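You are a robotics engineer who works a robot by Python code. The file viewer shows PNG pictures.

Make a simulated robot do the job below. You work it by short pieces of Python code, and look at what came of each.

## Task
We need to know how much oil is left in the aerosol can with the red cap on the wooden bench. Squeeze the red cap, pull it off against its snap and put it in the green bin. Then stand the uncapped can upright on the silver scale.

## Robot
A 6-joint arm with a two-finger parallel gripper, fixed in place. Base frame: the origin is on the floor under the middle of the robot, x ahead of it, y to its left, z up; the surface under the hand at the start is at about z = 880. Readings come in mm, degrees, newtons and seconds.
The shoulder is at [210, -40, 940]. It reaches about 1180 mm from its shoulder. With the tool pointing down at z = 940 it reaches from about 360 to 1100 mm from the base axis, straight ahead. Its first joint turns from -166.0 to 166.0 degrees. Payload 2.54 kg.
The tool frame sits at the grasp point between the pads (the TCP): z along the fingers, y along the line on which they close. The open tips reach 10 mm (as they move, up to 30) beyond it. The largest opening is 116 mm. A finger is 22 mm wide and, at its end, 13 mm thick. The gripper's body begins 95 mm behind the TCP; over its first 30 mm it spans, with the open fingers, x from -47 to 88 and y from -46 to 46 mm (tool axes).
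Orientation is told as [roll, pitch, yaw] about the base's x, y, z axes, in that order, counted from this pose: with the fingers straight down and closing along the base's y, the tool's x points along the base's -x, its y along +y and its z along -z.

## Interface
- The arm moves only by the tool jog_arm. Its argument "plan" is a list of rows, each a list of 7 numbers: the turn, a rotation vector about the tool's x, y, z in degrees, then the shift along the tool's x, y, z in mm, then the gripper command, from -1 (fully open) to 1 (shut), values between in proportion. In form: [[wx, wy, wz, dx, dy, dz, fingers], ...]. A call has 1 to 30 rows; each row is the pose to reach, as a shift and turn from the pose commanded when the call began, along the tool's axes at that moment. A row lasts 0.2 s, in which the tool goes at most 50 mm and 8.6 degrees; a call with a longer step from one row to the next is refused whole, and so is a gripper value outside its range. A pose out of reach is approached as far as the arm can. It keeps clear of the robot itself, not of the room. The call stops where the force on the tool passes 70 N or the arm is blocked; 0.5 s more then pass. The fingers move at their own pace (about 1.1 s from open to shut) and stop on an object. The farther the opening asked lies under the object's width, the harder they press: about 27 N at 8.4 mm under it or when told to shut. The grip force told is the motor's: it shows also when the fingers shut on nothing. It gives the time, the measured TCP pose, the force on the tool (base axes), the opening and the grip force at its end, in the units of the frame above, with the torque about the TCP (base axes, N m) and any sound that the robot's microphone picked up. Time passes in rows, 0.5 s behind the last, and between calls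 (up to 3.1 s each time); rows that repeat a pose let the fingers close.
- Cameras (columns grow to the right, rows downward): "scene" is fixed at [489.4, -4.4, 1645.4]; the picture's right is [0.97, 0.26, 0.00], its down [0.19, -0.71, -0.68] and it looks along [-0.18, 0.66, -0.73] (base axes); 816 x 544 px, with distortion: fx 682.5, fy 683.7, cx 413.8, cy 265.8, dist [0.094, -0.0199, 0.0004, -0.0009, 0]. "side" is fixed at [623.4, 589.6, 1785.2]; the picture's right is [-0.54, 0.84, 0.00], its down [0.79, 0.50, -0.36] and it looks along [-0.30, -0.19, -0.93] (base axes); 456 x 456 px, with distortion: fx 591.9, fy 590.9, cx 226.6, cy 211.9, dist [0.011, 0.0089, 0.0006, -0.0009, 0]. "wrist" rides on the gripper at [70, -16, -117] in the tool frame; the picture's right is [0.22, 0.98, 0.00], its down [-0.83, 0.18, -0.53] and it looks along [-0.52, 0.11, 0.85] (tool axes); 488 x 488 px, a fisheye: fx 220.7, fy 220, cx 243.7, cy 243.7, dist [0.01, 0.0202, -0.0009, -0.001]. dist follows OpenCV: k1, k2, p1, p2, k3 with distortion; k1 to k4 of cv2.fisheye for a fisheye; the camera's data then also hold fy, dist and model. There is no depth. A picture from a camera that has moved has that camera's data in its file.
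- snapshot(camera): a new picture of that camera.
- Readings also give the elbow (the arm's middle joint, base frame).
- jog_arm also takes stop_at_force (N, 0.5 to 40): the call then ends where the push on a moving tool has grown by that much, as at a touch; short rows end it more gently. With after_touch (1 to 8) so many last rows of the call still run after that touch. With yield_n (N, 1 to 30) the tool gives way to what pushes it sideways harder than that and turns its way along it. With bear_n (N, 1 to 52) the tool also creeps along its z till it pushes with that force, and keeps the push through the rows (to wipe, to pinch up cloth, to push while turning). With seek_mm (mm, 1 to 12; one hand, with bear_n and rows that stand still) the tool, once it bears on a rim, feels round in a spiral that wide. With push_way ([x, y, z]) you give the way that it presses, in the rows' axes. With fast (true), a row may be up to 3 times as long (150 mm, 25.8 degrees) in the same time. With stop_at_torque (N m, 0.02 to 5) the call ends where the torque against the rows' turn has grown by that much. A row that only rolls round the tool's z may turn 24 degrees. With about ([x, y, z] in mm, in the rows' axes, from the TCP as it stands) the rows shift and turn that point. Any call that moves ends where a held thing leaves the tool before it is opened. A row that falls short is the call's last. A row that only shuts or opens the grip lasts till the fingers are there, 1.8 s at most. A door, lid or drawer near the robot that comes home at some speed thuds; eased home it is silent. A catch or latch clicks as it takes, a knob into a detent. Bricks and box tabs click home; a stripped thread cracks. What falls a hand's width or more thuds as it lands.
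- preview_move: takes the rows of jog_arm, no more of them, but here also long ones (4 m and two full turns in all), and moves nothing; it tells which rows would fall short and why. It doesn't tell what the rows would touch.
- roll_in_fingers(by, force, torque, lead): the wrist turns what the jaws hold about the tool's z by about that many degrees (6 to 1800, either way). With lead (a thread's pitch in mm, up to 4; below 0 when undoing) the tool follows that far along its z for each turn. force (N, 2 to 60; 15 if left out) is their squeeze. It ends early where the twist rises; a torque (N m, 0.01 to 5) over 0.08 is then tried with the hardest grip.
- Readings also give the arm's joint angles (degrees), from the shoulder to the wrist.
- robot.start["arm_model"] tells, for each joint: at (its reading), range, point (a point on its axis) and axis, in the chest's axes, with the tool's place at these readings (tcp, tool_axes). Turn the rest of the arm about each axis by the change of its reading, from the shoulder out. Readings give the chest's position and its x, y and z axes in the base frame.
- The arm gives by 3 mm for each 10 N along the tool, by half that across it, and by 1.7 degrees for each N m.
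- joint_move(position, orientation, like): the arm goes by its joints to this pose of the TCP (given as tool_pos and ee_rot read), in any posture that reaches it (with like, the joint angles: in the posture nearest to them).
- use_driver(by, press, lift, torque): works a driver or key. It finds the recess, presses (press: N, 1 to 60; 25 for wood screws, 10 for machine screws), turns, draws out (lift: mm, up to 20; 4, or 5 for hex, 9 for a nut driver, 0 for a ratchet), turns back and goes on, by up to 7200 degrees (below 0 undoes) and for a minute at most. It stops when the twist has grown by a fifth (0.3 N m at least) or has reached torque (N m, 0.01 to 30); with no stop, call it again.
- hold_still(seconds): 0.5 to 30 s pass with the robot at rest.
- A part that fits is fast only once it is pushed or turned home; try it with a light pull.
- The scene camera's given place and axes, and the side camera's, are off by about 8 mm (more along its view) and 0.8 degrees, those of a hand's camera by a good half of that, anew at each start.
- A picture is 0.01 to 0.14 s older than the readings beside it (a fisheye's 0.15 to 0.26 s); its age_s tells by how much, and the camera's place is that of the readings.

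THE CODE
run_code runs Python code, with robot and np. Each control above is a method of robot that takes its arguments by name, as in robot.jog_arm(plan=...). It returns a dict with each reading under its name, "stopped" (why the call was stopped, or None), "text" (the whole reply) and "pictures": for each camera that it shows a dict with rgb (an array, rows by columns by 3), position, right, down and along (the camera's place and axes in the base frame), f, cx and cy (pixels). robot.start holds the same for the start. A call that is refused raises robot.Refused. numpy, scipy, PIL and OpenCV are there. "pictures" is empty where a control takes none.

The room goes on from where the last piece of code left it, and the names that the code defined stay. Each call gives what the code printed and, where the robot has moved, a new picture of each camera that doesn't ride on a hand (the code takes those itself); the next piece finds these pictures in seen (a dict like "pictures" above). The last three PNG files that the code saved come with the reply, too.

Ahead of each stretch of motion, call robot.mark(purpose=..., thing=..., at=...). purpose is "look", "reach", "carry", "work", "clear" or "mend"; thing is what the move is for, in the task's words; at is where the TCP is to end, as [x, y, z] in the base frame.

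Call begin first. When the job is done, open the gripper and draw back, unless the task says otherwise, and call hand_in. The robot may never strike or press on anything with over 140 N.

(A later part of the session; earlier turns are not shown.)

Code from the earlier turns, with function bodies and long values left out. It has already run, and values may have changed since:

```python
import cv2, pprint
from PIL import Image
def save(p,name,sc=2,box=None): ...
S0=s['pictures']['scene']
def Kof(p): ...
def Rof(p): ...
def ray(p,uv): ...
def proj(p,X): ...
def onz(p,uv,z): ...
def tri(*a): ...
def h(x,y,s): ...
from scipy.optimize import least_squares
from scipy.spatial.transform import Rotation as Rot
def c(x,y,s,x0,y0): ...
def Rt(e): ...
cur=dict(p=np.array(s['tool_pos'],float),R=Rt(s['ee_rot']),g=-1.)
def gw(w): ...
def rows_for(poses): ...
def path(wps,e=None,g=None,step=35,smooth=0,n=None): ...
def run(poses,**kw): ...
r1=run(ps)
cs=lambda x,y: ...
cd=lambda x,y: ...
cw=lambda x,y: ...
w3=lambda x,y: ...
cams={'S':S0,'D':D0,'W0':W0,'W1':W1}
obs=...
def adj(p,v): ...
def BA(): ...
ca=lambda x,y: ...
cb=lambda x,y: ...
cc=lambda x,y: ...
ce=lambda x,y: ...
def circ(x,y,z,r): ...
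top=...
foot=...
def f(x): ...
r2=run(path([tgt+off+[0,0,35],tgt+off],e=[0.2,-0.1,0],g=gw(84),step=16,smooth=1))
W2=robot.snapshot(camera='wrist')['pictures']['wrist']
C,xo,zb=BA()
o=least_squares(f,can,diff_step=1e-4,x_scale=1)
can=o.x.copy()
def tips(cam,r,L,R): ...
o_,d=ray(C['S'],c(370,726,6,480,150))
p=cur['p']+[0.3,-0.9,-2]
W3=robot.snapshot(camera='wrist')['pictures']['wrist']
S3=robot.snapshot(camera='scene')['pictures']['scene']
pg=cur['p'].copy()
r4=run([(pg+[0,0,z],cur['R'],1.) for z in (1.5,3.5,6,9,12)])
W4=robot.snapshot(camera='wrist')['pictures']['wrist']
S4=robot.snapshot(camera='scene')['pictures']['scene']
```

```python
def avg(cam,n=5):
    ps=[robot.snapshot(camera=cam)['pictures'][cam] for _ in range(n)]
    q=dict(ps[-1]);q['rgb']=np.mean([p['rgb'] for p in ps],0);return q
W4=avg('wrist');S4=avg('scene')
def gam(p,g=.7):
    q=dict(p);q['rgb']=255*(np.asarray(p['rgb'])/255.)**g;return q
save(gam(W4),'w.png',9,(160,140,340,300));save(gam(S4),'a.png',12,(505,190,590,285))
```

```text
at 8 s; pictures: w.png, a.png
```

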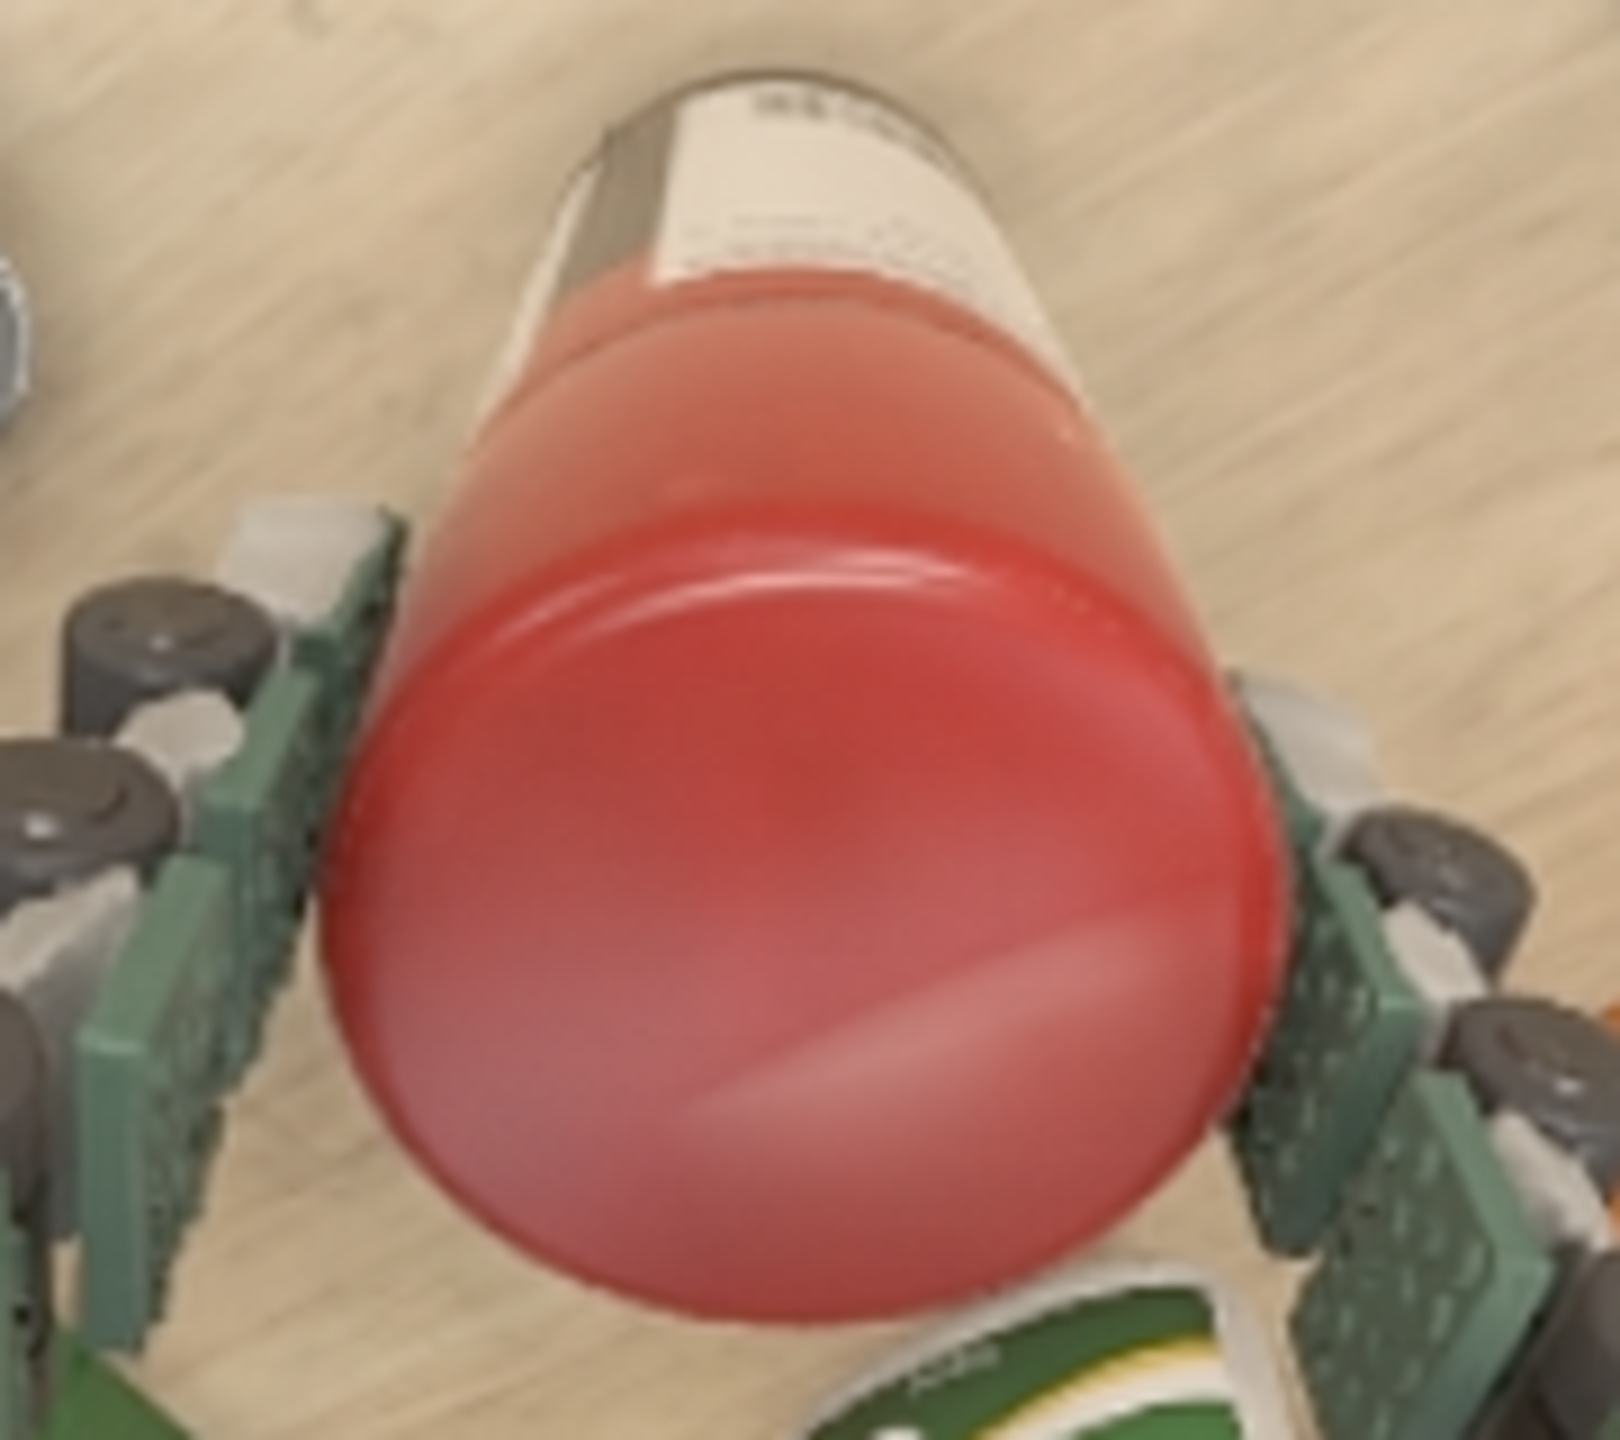

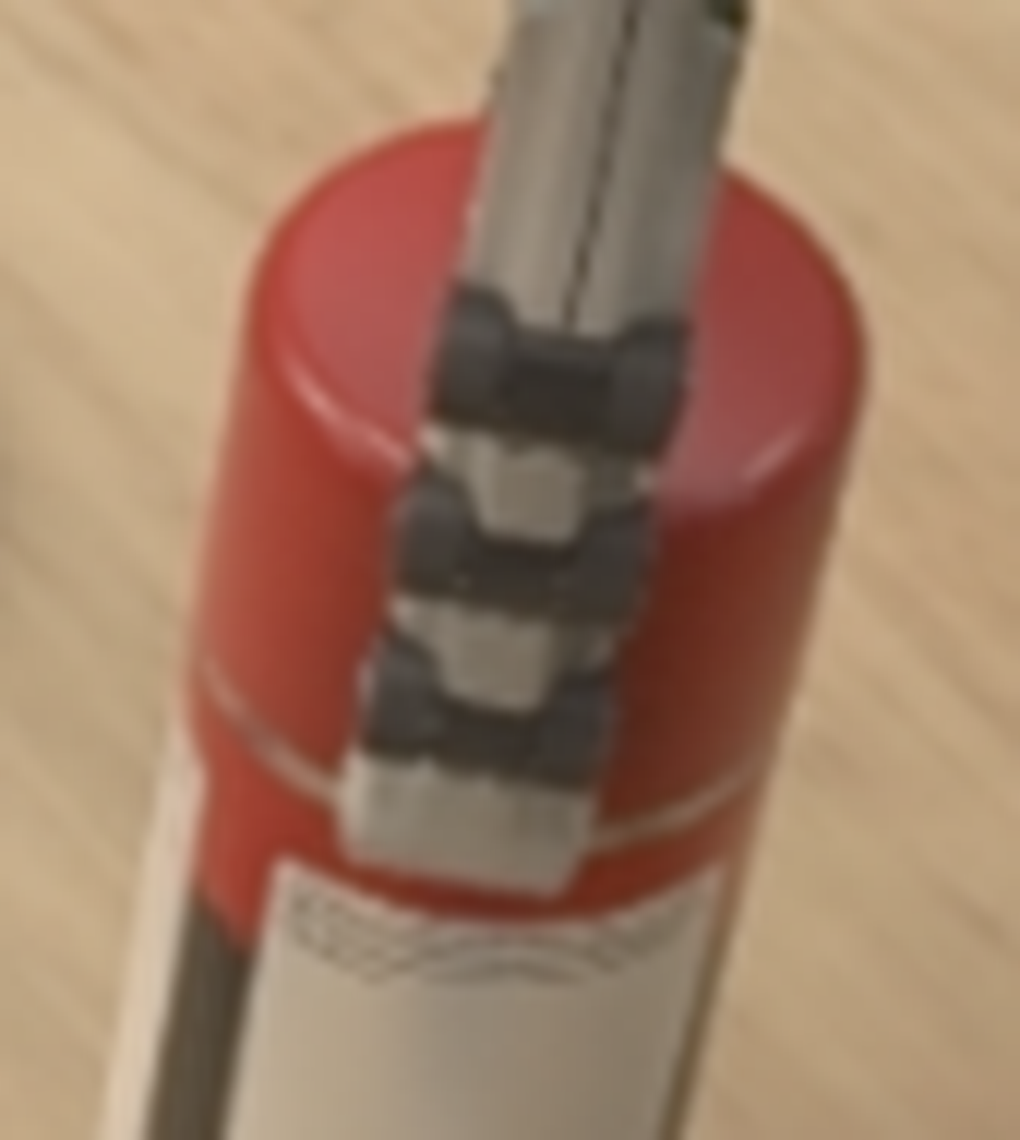

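```python
Wc=adj(W4,xo[12:18]);c9=lambda x,y:c(x,y,9,160,140)
tips(Wc,r4,c9(411,520),c9(1222,668))
Rm=Rt(r4['ee_rot']);pm=np.array(r4['tool_pos'])
def tool_ray(cam,uv):
    o_,d=ray(cam,uv);return Rm.T@(o_-pm),Rm.T@d
def fitcirc(pts,rad):
    rs=[tool_ray(Wc,c9(*p)) for p in pts]
    def g(x): return [np.linalg.norm((o_+d*(x[2]-o_[2])/d[2])[:2]-x[:2])-rad for o_,d in rs]
    o=least_squares(g,[0,0,20]);return o.x.round(1),np.abs(o.fun).max().round(2)
rim=[(480,440),(540,375),(620,330),(700,305),(790,297),(880,305),(960,330),(1030,368),(1085,420)]
tp=[(318,900),(345,1030),(430,1175),(600,1290),(800,1328),(1000,1290),(1150,1200),(1260,1050),(1295,900)]
for rad in(31.5,32.5,33,33.5):print(rad,'rim',fitcirc(rim,rad),'top',fitcirc(tp,rad),'foot',fitcirc([(560,200),(610,130),(690,82),(770,68),(860,85),(940,135),(990,200)],rad))
```

```text
[ 11.  -29.9  27.6] [11.9 36.1 27.6] mid base [ 485.2  640.9 1026.2]
31.5 rim (array([ 3.2,  2. , 28.8]), np.float64(0.23)) top (array([  0.9,   3.2, -10.9]), np.float64(0.39)) foot (array([  38.8,   -8. , -117. ]), np.float64(0.0))
32.5 rim (array([ 1.1,  2.5, 33.4]), np.float64(0.23)) top (array([-1.3,  3.8, -7.5]), np.float64(0.4)) foot (array([  37.8,   -7.8, -117. ]), np.float64(0.0))
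33 rim (array([ 0.1,  2.7, 35.7]), np.float64(0.24)) top (array([-2.4,  4.1, -5.8]), np.float64(0.41)) foot (array([  37.3,   -7.7, -117. ]), np.float64(0.0))
33.5 rim (array([-1. ,  3. , 38.1]), np.float64(0.24)) top (array([-3.5,  4.3, -4.2]), np.float64(0.41)) foot (array([  36.8,   -7.6, -117. ]), np.float64(0.0))
at 8 s; pictures: none, as the robot has not moved
```

```python
robot.mark(purpose='mend',thing='red cap',at=[496.3,637.3,1052.5])
R=cur['R']
ps=[(pg+[0,0,z],R,1.) for z in (7,3,0.5,-0.7)]+[(pg+[0,0,-0.7],R,gw(76))]
r5=run(ps)
r6=run([(pg+[0,0,z],R,gw(76)) for z in (6,11)]+[(pg+[0,0,11],R,1.)]*3)
S5=robot.snapshot(camera='scene')['pictures']['scene'];save(S5,'b.png',5,(480,150,620,340))
pg2=cur['p'].copy()
robot.mark(purpose='work',thing='red cap',at=[496.3,637.3,1063])
r7=run([(pg2+[0,0,z],R,1.) for z in (4,10)])
S6=robot.snapshot(camera='scene')['pictures']['scene'];save(S6,'a.png',5,(480,150,620,340))
```

```text
time_s: 9.6
tool_pos: [498.6, 638.2, 1039.1]
ee_rot: [0.2, 0.1, 0.0]
contact_force: [0.0, -0.3, 0.1]
torque: [0.01, 0.02, 0.01]
width: 75.8
gripper_force: 0.0
joint angles: [-67.0, 32.5, 0.0, 94.2, 0.1, 89.8, 67.0]
elbow: [300.3, 177.8, 1315.0]
joints allow a turn about the tool's z of: [100.0, -240.0]
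chest position: [209.7, 0.8, 938.5]
chest axes: [[1.0, 0.0, -0.0007], [0.0, 1.0, -0.0017], [0.0007, 0.0017, 1.0]]
time_s: 11.6
tool_pos: [497.1, 637.3, 1051.0]
ee_rot: [0.2, 0.0, 0.0]
contact_force: [0.5, 0.2, -0.5]
mean force: [-0.4, 0.26, 0.25]
torque: [0.08, -0.02, 0.03]
width: 66.1
gripper_force: 26.7
joint angles: [-67.1, 32.3, 0.0, 92.7, 0.0, 89.7, 67.0]
elbow: [304.4, 180.7, 1317.2]
joints allow a turn about the tool's z of: [100.0, -240.0]
chest position: [209.7, 0.8, 938.5]
chest axes: [[1.0, 0.0, -0.0007], [0.0, 1.0, -0.0017], [0.0007, 0.0017, 1.0]]
time_s: 12.5
tool_pos: [496.4, 638.0, 1061.4]
ee_rot: [0.1, 0.0, 0.0]
contact_force: [1.0, -0.1, -2.5]
torque: [0.02, 0.0, -0.01]
width: 66.1
gripper_force: 26.9
joint angles: [-67.1, 32.4, 0.0, 91.1, -0.1, 89.8, 67.1]
elbow: [303.9, 180.5, 1317.9]
joints allow a turn about the tool's z of: [100.0, -240.0]
chest position: [209.8, 0.9, 938.4]
chest axes: [[1.0, 0.0, -0.0007], [0.0, 1.0, -0.0018], [0.0007, 0.0018, 1.0]]
at 12 s; pictures: scene, side, b.png, a.png
```

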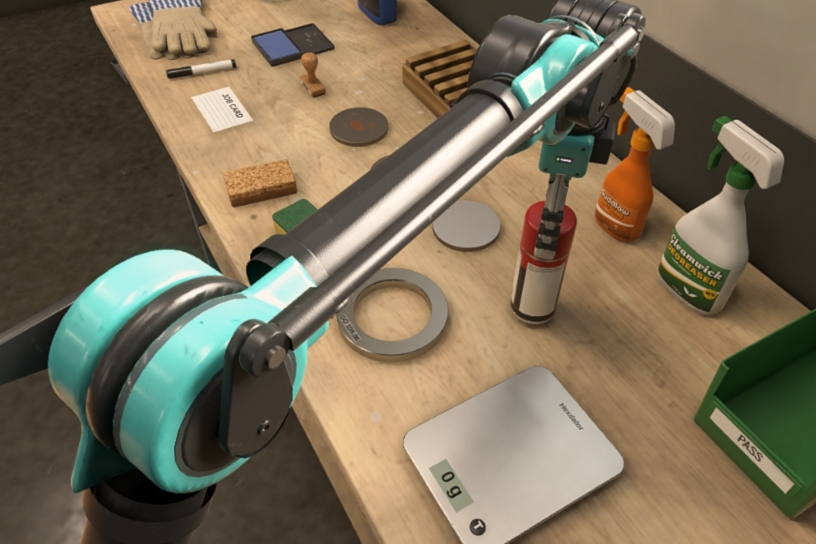

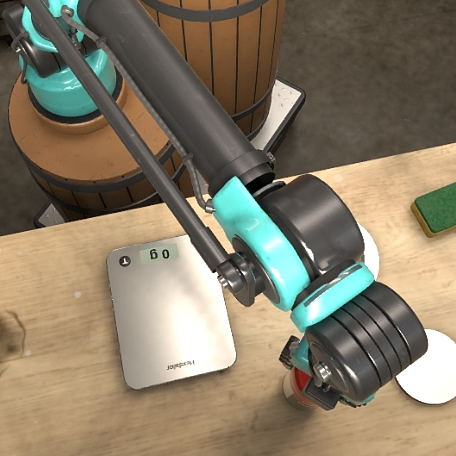

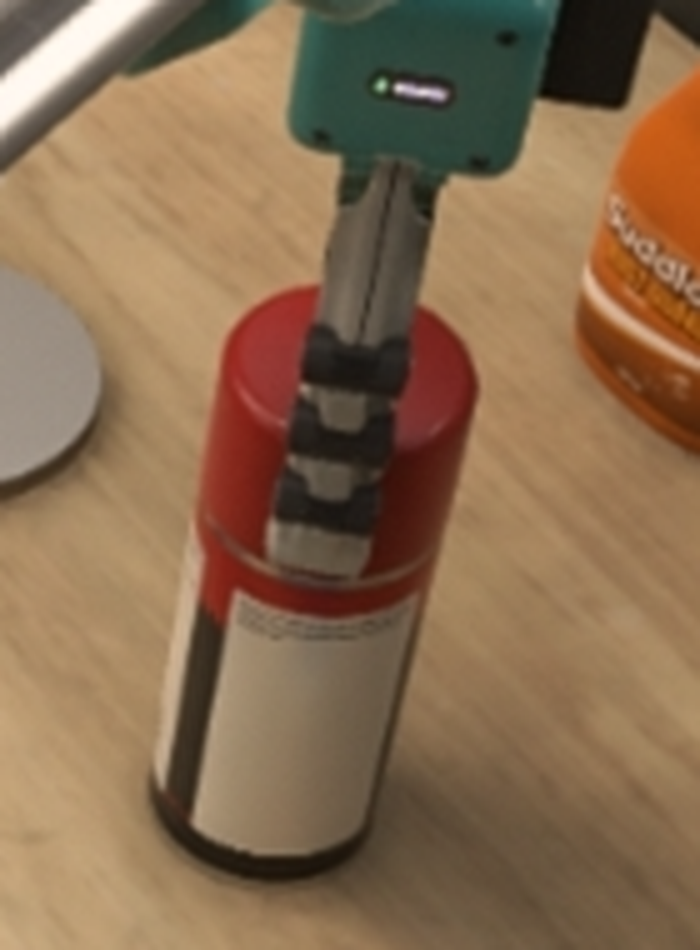

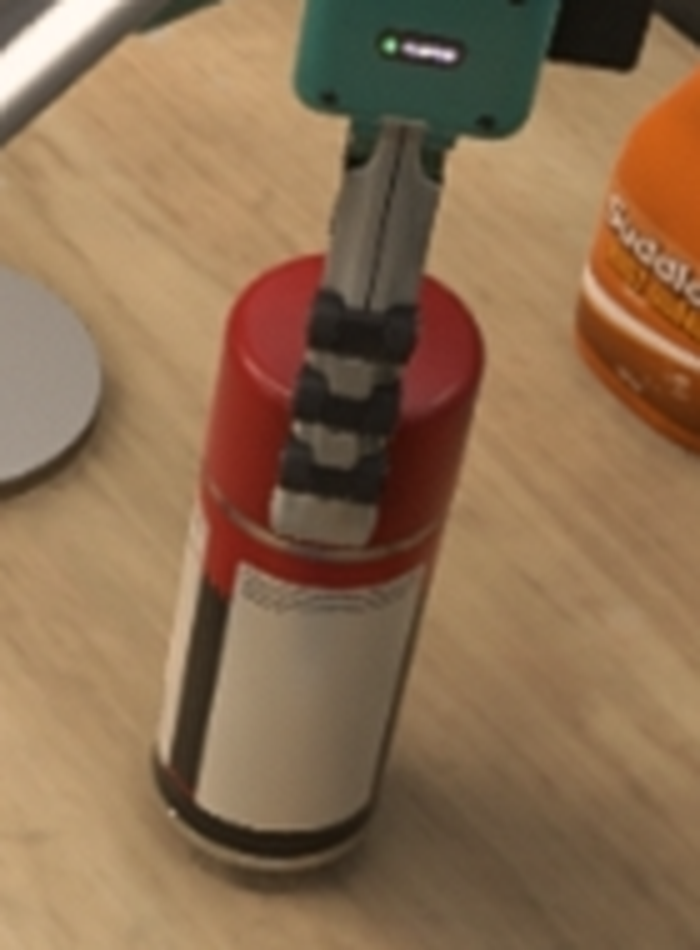

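```python
robot.mark(purpose='work',thing='red cap',at=[496.5,642,1052])
R=cur['R'].copy();Rup=R.copy()
pd=pg2+[0,0,-2.5]
def tilt(p,R,hinge,rv):
    Q=Rot.from_rotvec(rv,degrees=True).as_matrix();H=p+np.array(hinge,float);return H+Q@(p-H),Q@R
ps=[(pg2+[0,0,z],R,1.) for z in (4,0.5,-1.5,-2.5)]
ps+=[(*tilt(pd,R,[0,33,-43],[-a,0,0]),1.) for a in (1,2,3,4,5)]
r8=run(ps)
S6=robot.snapshot(camera='scene')['pictures']['scene'];save(S6,'a.png',5,(480,150,620,340))
W6=robot.snapshot(camera='wrist')['pictures']['wrist'];save(W6,'w.png',5,(140,120,360,320))
```

```text
time_s: 14.5
tool_pos: [496.9, 642.4, 1052.9]
ee_rot: [-4.0, -0.1, 0.0]
contact_force: [-1.6, 1.5, 0.7]
torque: [0.31, 0.1, 0.04]
width: 66.1
gripper_force: 26.7
joint angles: [-67.8, 35.4, 0.0, 90.5, -1.7, 93.6, 67.7]
elbow: [307.9, 199.9, 1301.9]
joints allow a turn about the tool's z of: [100.0, -240.0]
chest position: [209.7, 1.0, 938.5]
chest axes: [[1.0, 0.0, -0.0006], [0.0, 1.0, -0.0019], [0.0006, 0.0019, 1.0]]
at 15 s; pictures: scene, side, a.png, w.png
```

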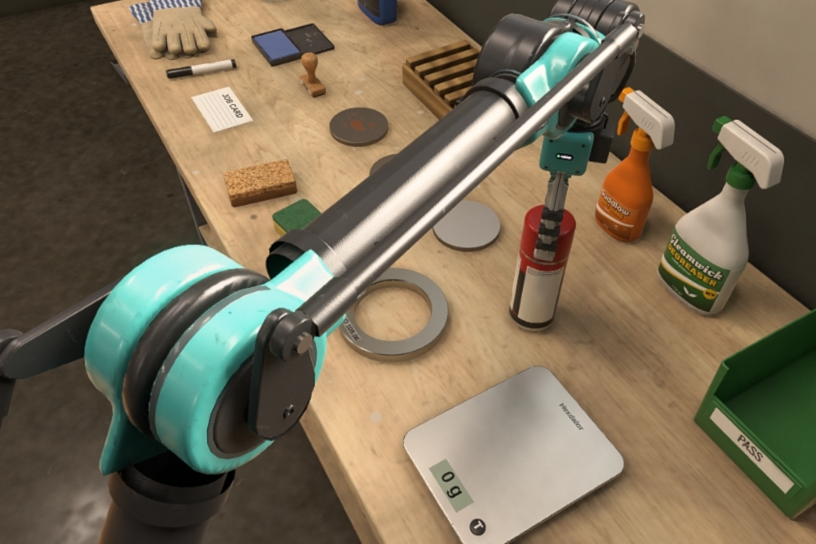

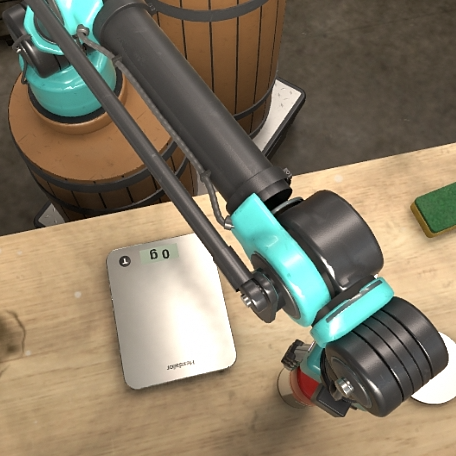

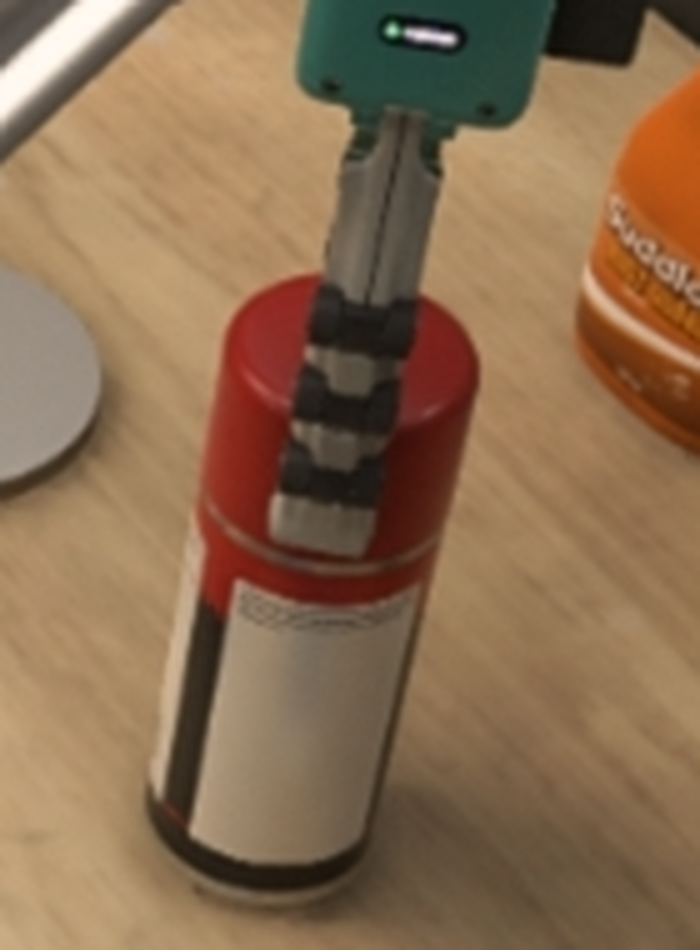

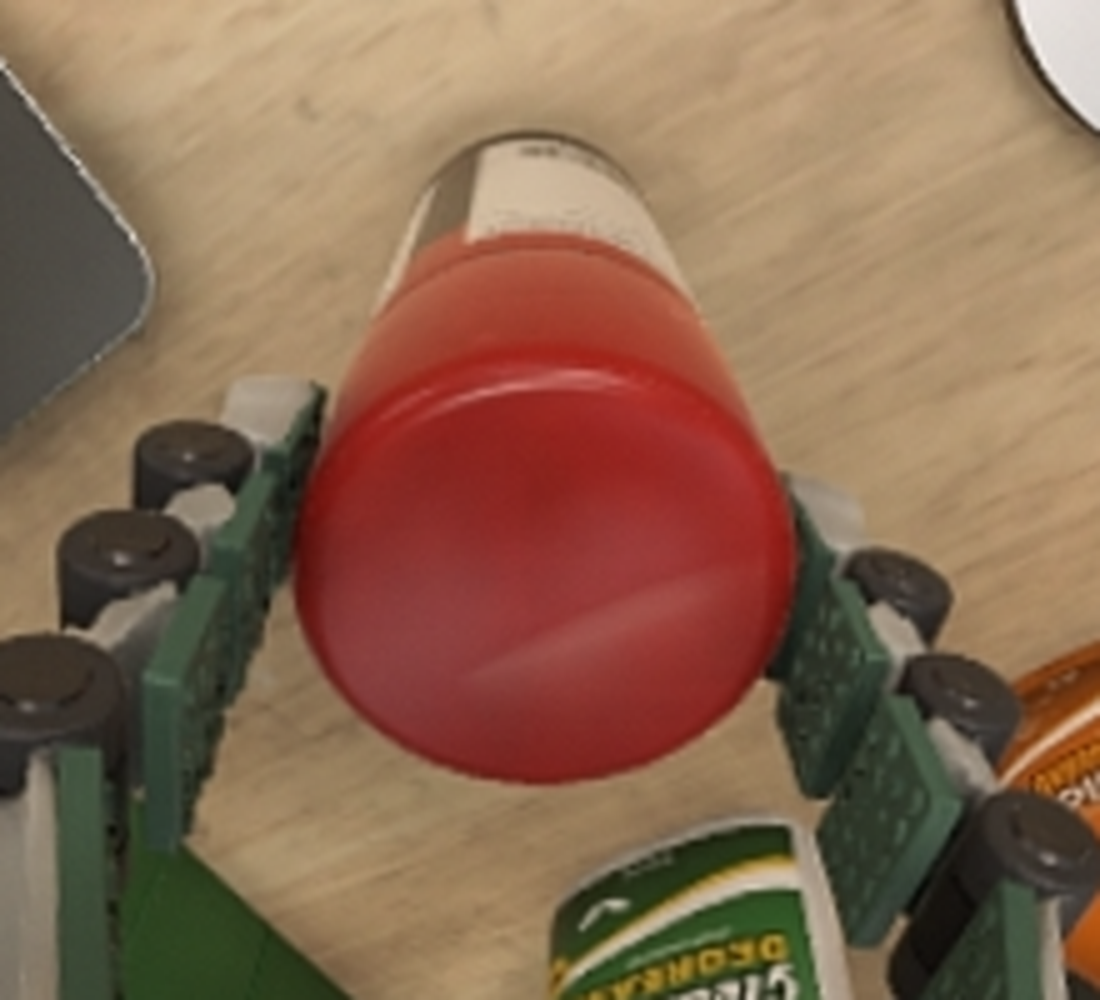

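```python
robot.mark(purpose='work',thing='red cap',at=[497,652,1051])
p0=cur['p'].copy();R=cur['R'].copy()
r9=run([(p0+d,R,1.) for d in ([0,0,-2],[0,1,-3.5],[0,3,-3.5],[0,6,-3.5],[0,9,-3.5],[0,12,-3.5])])
S6=robot.snapshot(camera='scene')['pictures']['scene'];save(S6,'a.png',5,(480,150,620,340))
W6=robot.snapshot(camera='wrist')['pictures']['wrist'];save(W6,'w.png',5,(140,120,360,320))
```

```text
time_s: 16.1
tool_pos: [496.3, 651.5, 1053.7]
ee_rot: [-6.3, -0.2, 0.0]
contact_force: [-0.5, -5.8, 11.4]
torque: [-0.81, -0.03, 0.0]
width: 66.1
gripper_force: 27.1
joint angles: [-68.3, 38.5, 0.0, 88.6, -2.5, 95.7, 68.3]
elbow: [309.7, 218.1, 1287.6]
joints allow a turn about the tool's z of: [100.0, -240.0]
chest position: [210.0, 0.4, 938.9]
chest axes: [[1.0, -0.0001, -0.0005], [0.0001, 1.0, -0.001], [0.0005, 0.001, 1.0]]
at 16 s; pictures: scene, side, a.png, w.png
```

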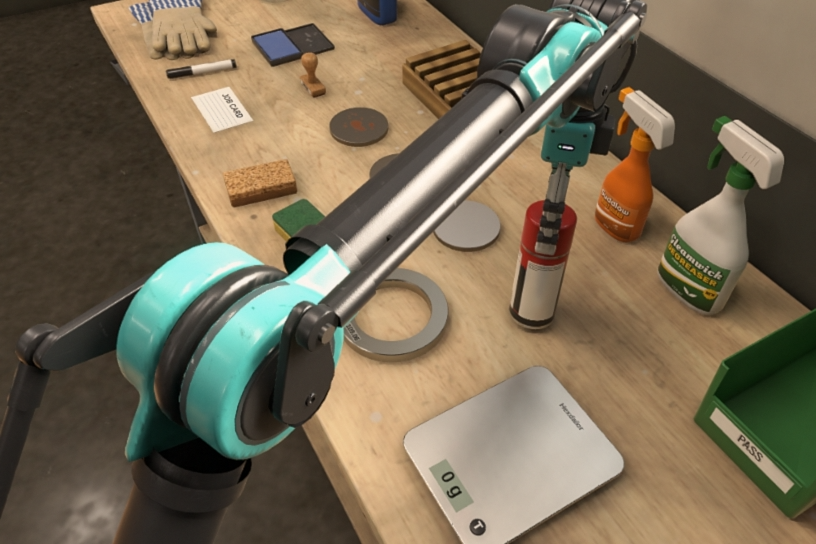

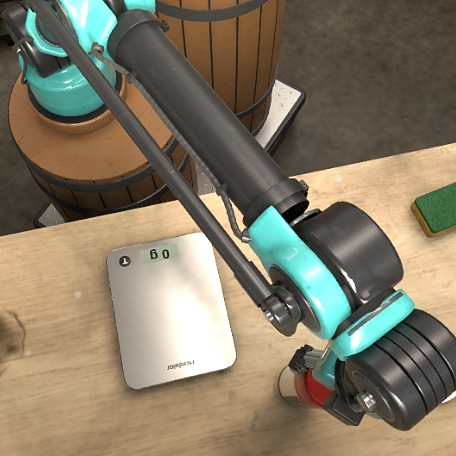

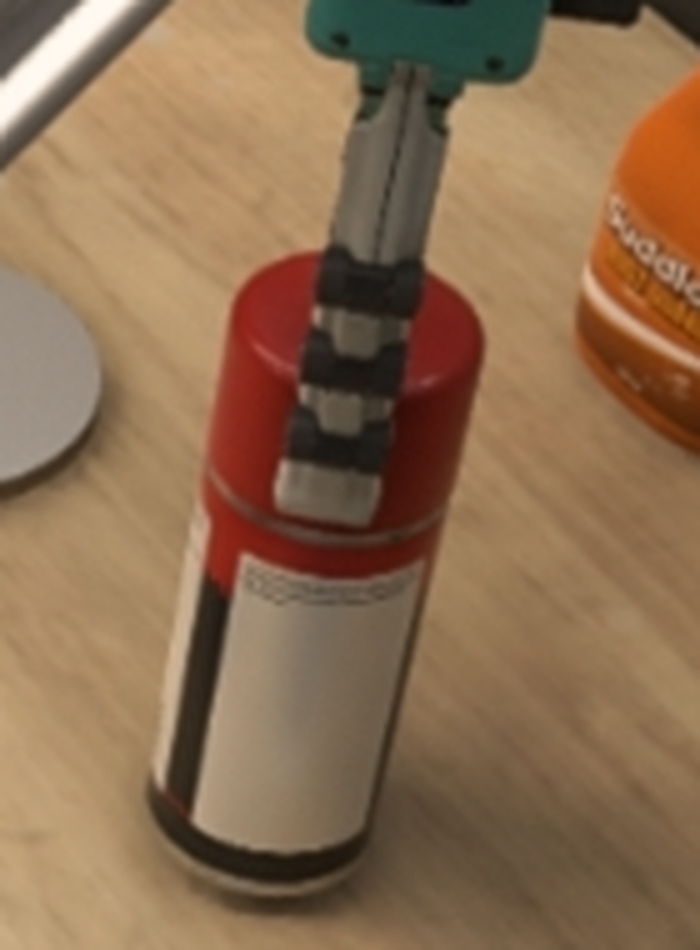

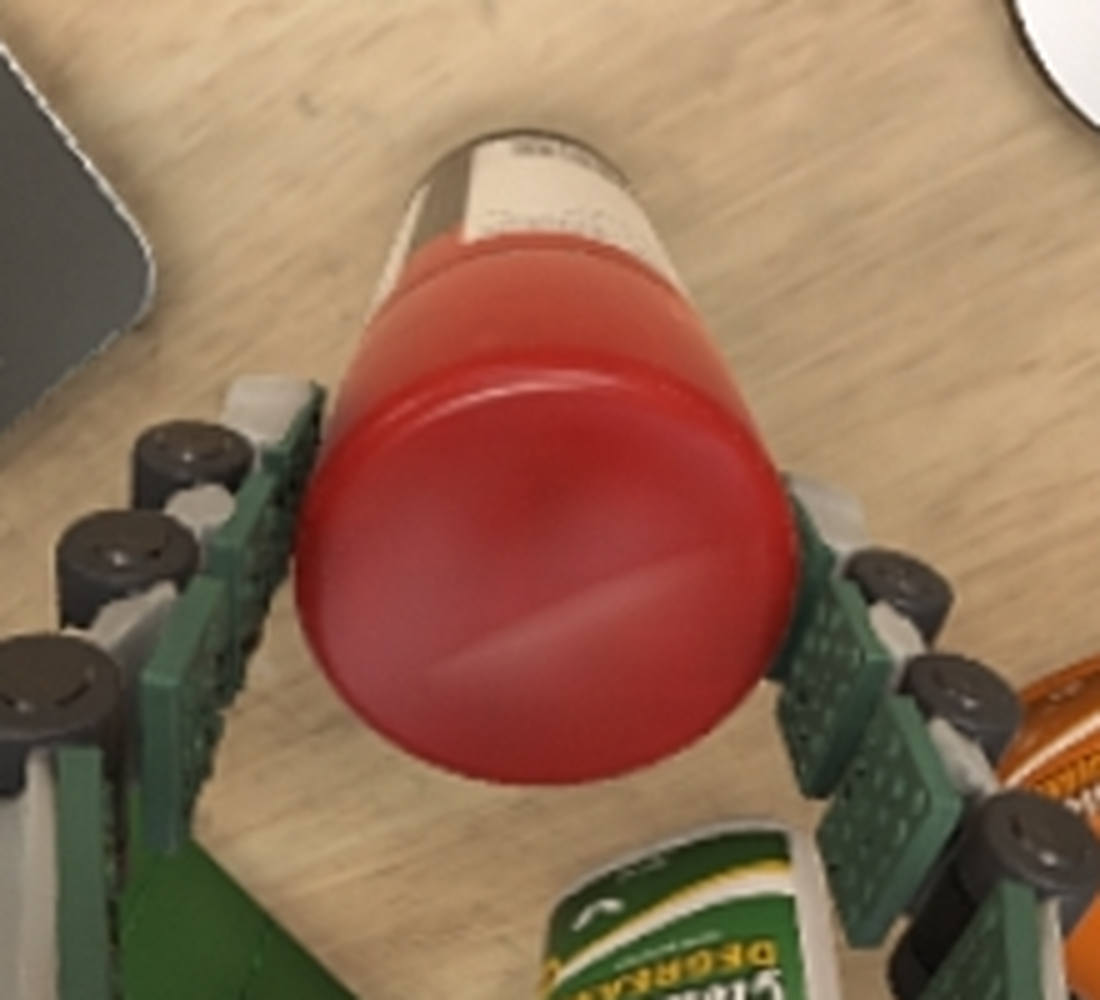

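```python
robot.mark(purpose='work',thing='red cap',at=[497,635,1052])
p0=cur['p'].copy();R=cur['R'].copy()
r10=run([(p0+np.array([0,-21,-1.0])*u,R,1.) for u in (.2,.4,.6,.75,.9,1)])
S6=robot.snapshot(camera='scene')['pictures']['scene'];save(S6,'a.png',5,(480,150,620,340))
W6=robot.snapshot(camera='wrist')['pictures']['wrist'];save(W6,'w.png',5,(140,120,360,320))
```

```text
time_s: 17.8
tool_pos: [494.8, 632.3, 1051.0]
ee_rot: [-3.4, -0.3, -0.1]
contact_force: [-0.3, 2.6, 8.2]
torque: [0.56, -0.02, -0.01]
width: 66.1
gripper_force: 26.8
joint angles: [-67.5, 33.8, 0.0, 91.9, -1.6, 92.9, 67.5]
elbow: [305.9, 187.4, 1309.2]
joints allow a turn about the tool's z of: [100.0, -240.0]
chest position: [211.3, 0.9, 939.8]
chest axes: [[1.0, 0.0, -0.0005], [0.0, 1.0, -0.0014], [0.0005, 0.0014, 1.0]]
at 18 s; pictures: scene, side, a.png, w.png
```

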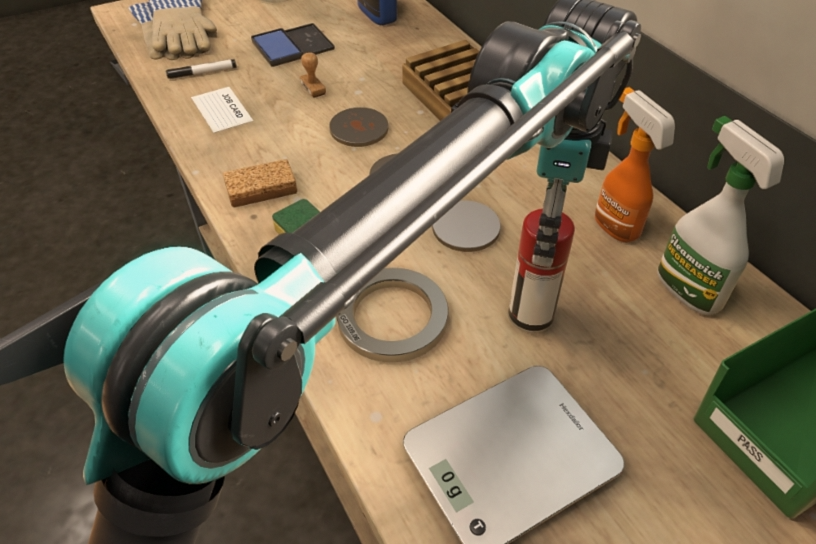

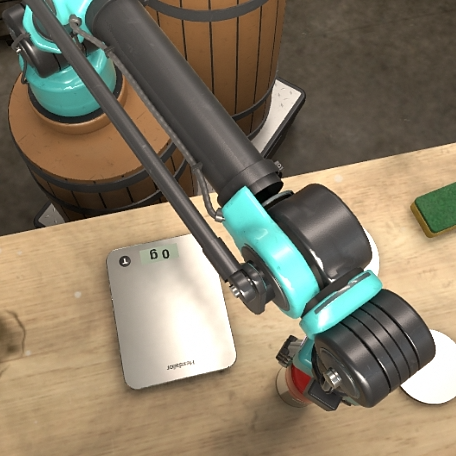

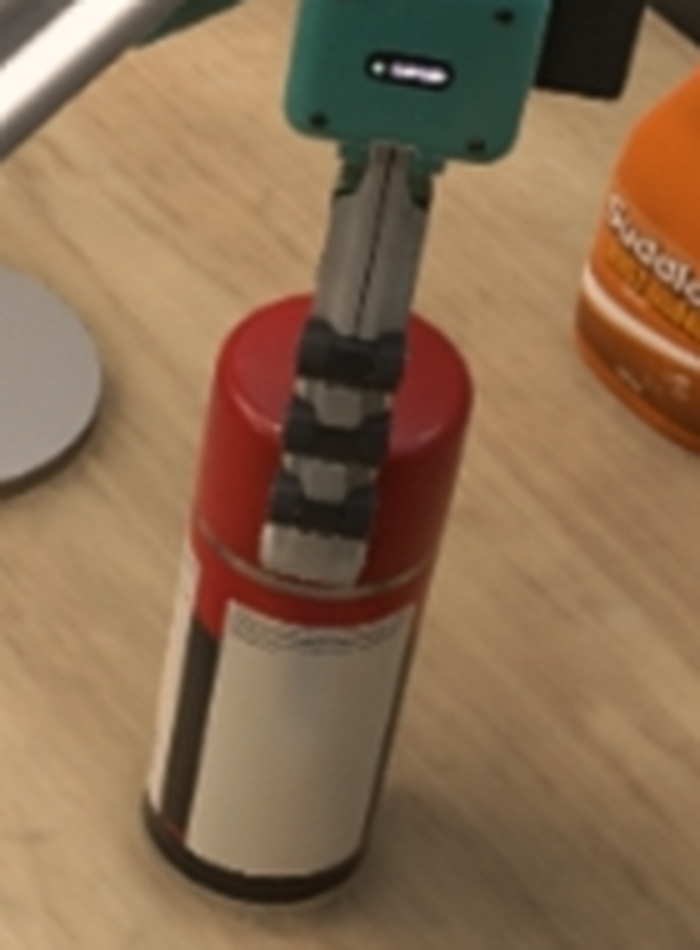

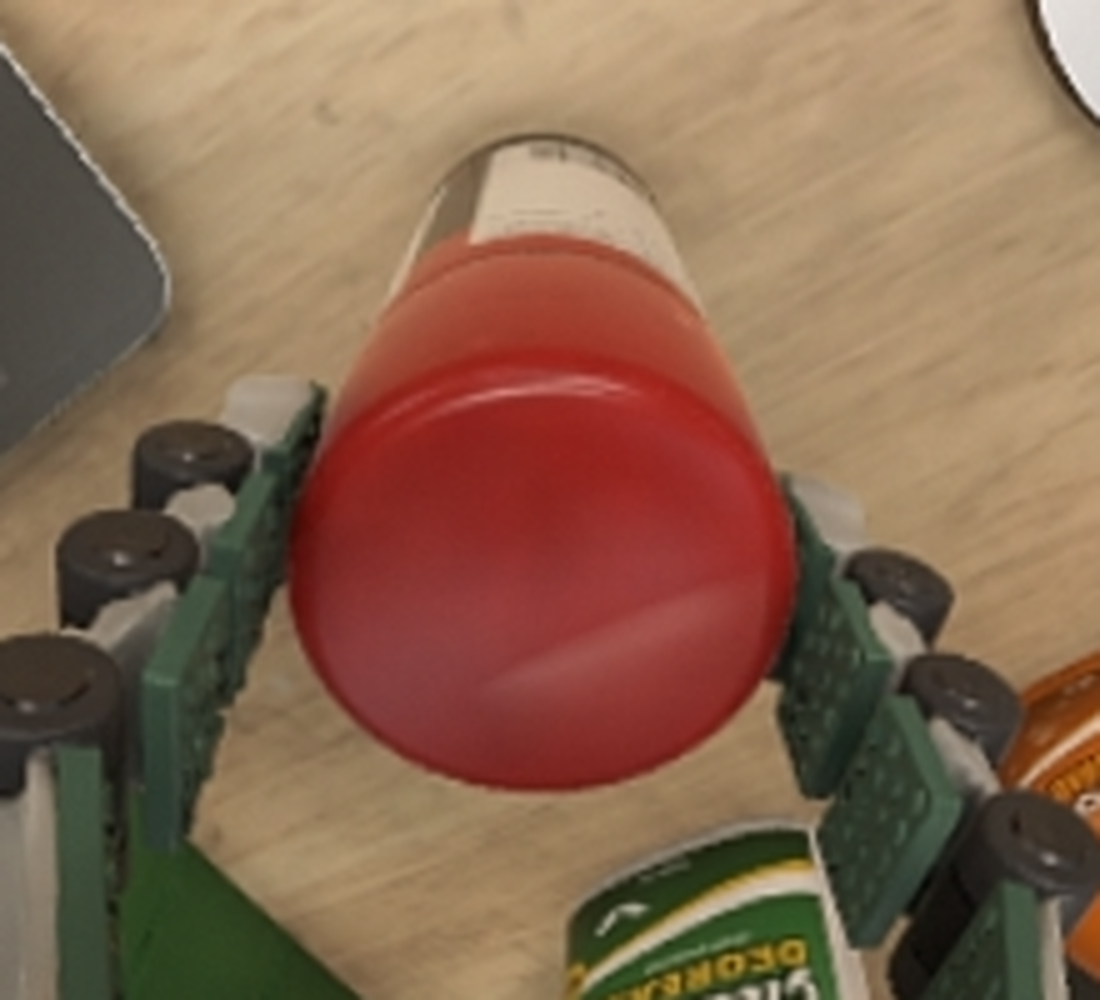

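```python
robot.mark(purpose='work',thing='red cap',at=[495.5,627.6,1192])
pl=pg2+[-1,-9.7,-7]
p0=cur['p'].copy();rv=Rot.from_matrix(Rup@cur['R'].T).as_rotvec();Rc=cur['R'].copy()
ps=[(p0+(pl-p0)*u,Rot.from_rotvec(rv*u).as_matrix()@Rc,1.) for u in (.4,.8,1,1)]
ps+=[(pl+[0,0,148],Rup,1.)]*2
print(robot.preview_move(plan=rows_for(ps))['text'])
r11=run(ps,fast=True)
S6=robot.snapshot(camera='scene')['pictures']['scene'];save(S6,'a.png',4,(460,60,660,350))
W6=robot.snapshot(camera='wrist')['pictures']['wrist'];save(W6,'w.png',2)
```

```text
every row is in reach
time_s: 19.5
tool_pos: [496.1, 625.9, 1195.1]
ee_rot: [0.3, 0.2, -0.1]
contact_force: [0.0, 0.3, -3.2]
torque: [-0.04, -0.02, -0.02]
width: 66.1
gripper_force: 26.6
joint angles: [-66.7, 34.3, 0.0, 70.0, 0.2, 89.7, 66.8]
elbow: [308.0, 189.2, 1307.7]
joints allow a turn about the tool's z of: [100.0, -240.0]
chest position: [211.5, 1.1, 939.7]
chest axes: [[1.0, -0.0001, -0.0007], [0.0001, 1.0, -0.0018], [0.0007, 0.0018, 1.0]]
at 19 s; pictures: scene, side, a.png, w.png
```

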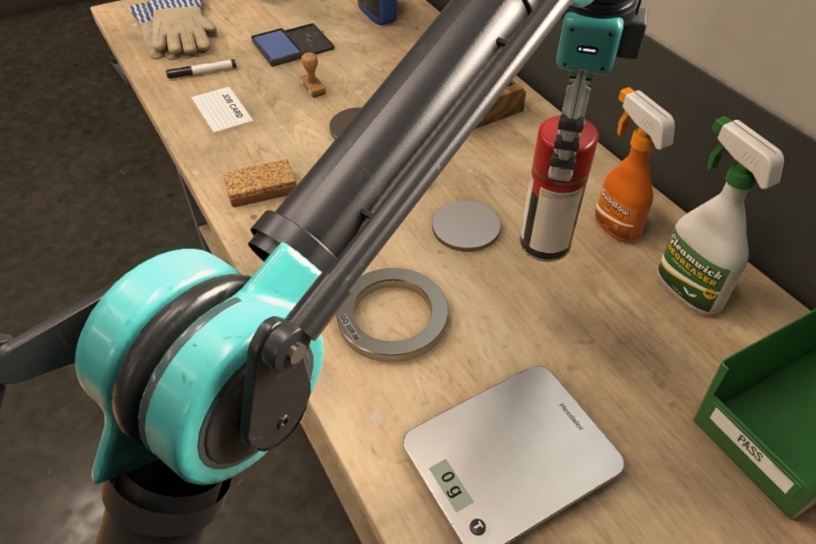

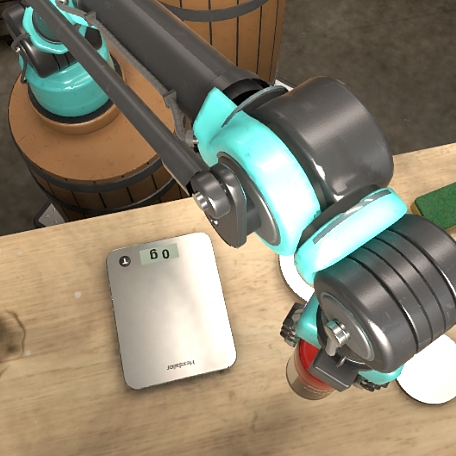

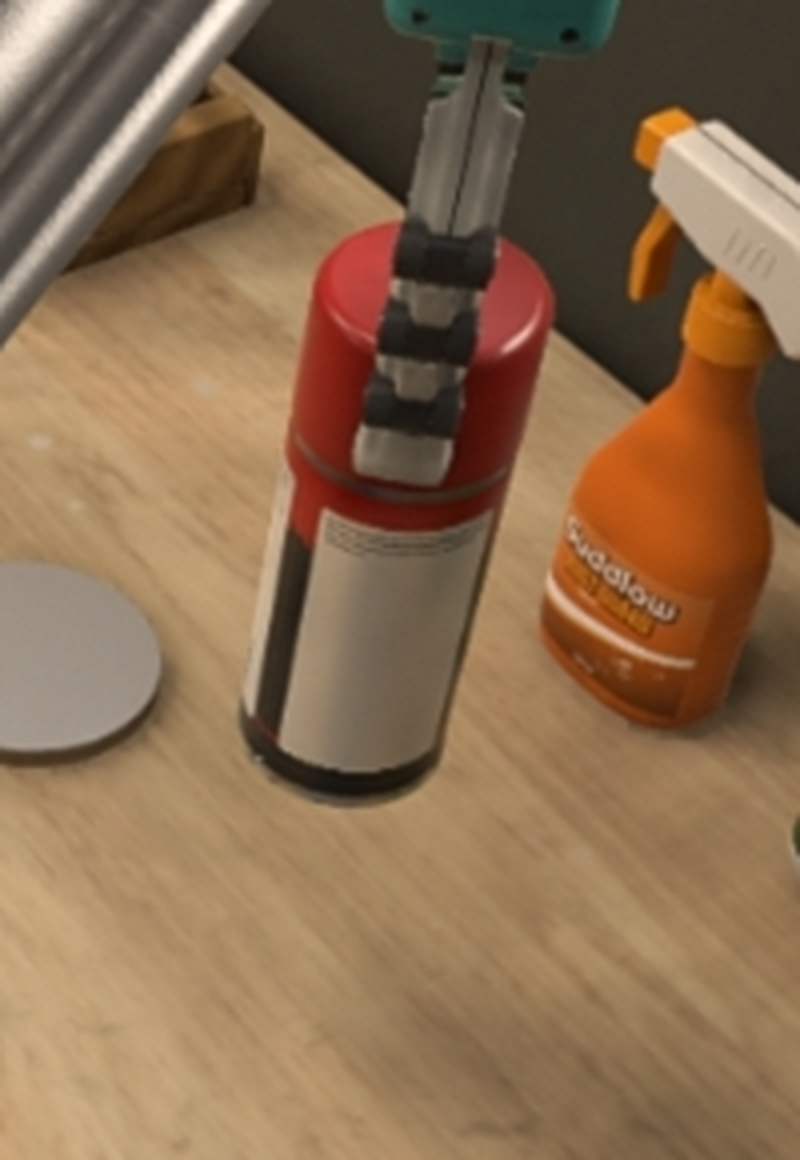

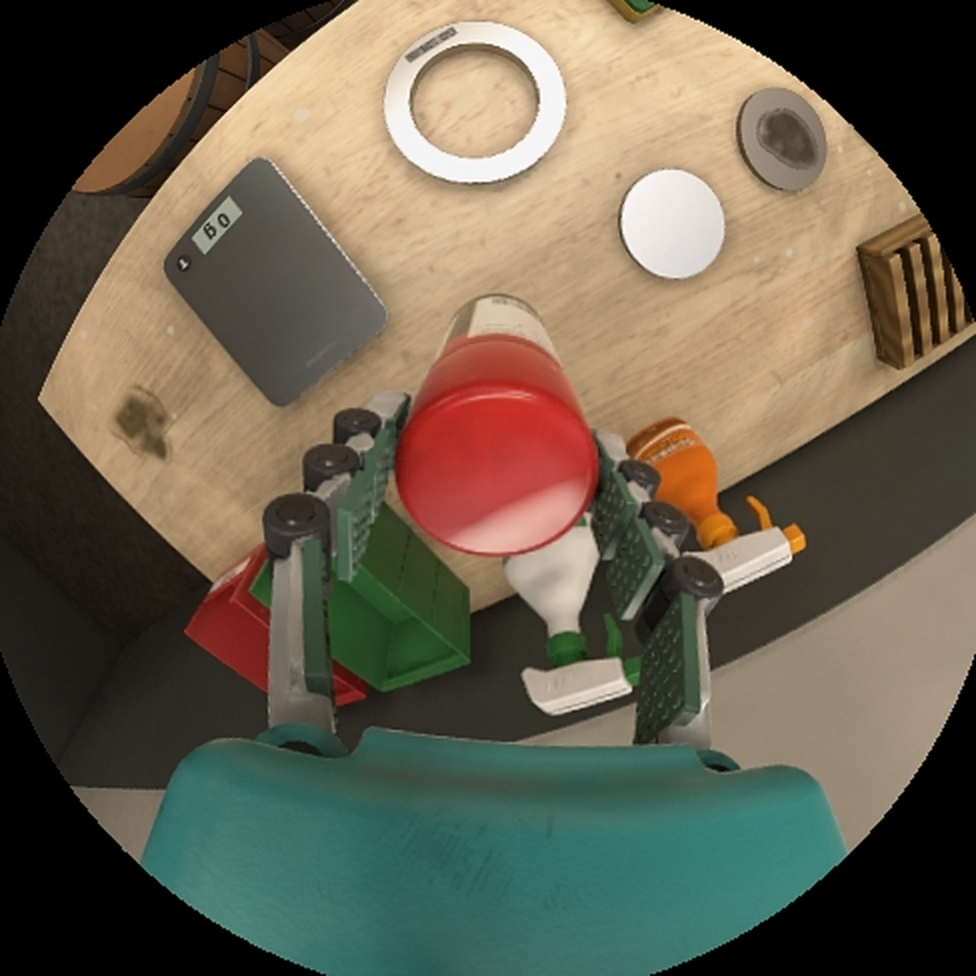

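```python
S7=avg('scene',8);W7=avg('wrist',8);D7=avg('side',8)
def enh(p,box,sc,name):
    a=np.asarray(p['rgb'],float)[box[1]:box[3],box[0]:box[2]]
    a=cv2.resize(a,None,fx=sc,fy=sc,interpolation=cv2.INTER_CUBIC)
    b=cv2.GaussianBlur(a,(0,0),sc*4)
    Image.fromarray(np.clip(a*1.2+(a-b)*2.5,0,255).astype(np.uint8)).save(name)
enh(S7,(510,105,610,270),8,'a.png');enh(S0,(505,200,585,290),12,'b.png');enh(W7,(185,140,315,285),8,'c.png')
```

```text
at 19 s; pictures: a.png, b.png, c.png
```

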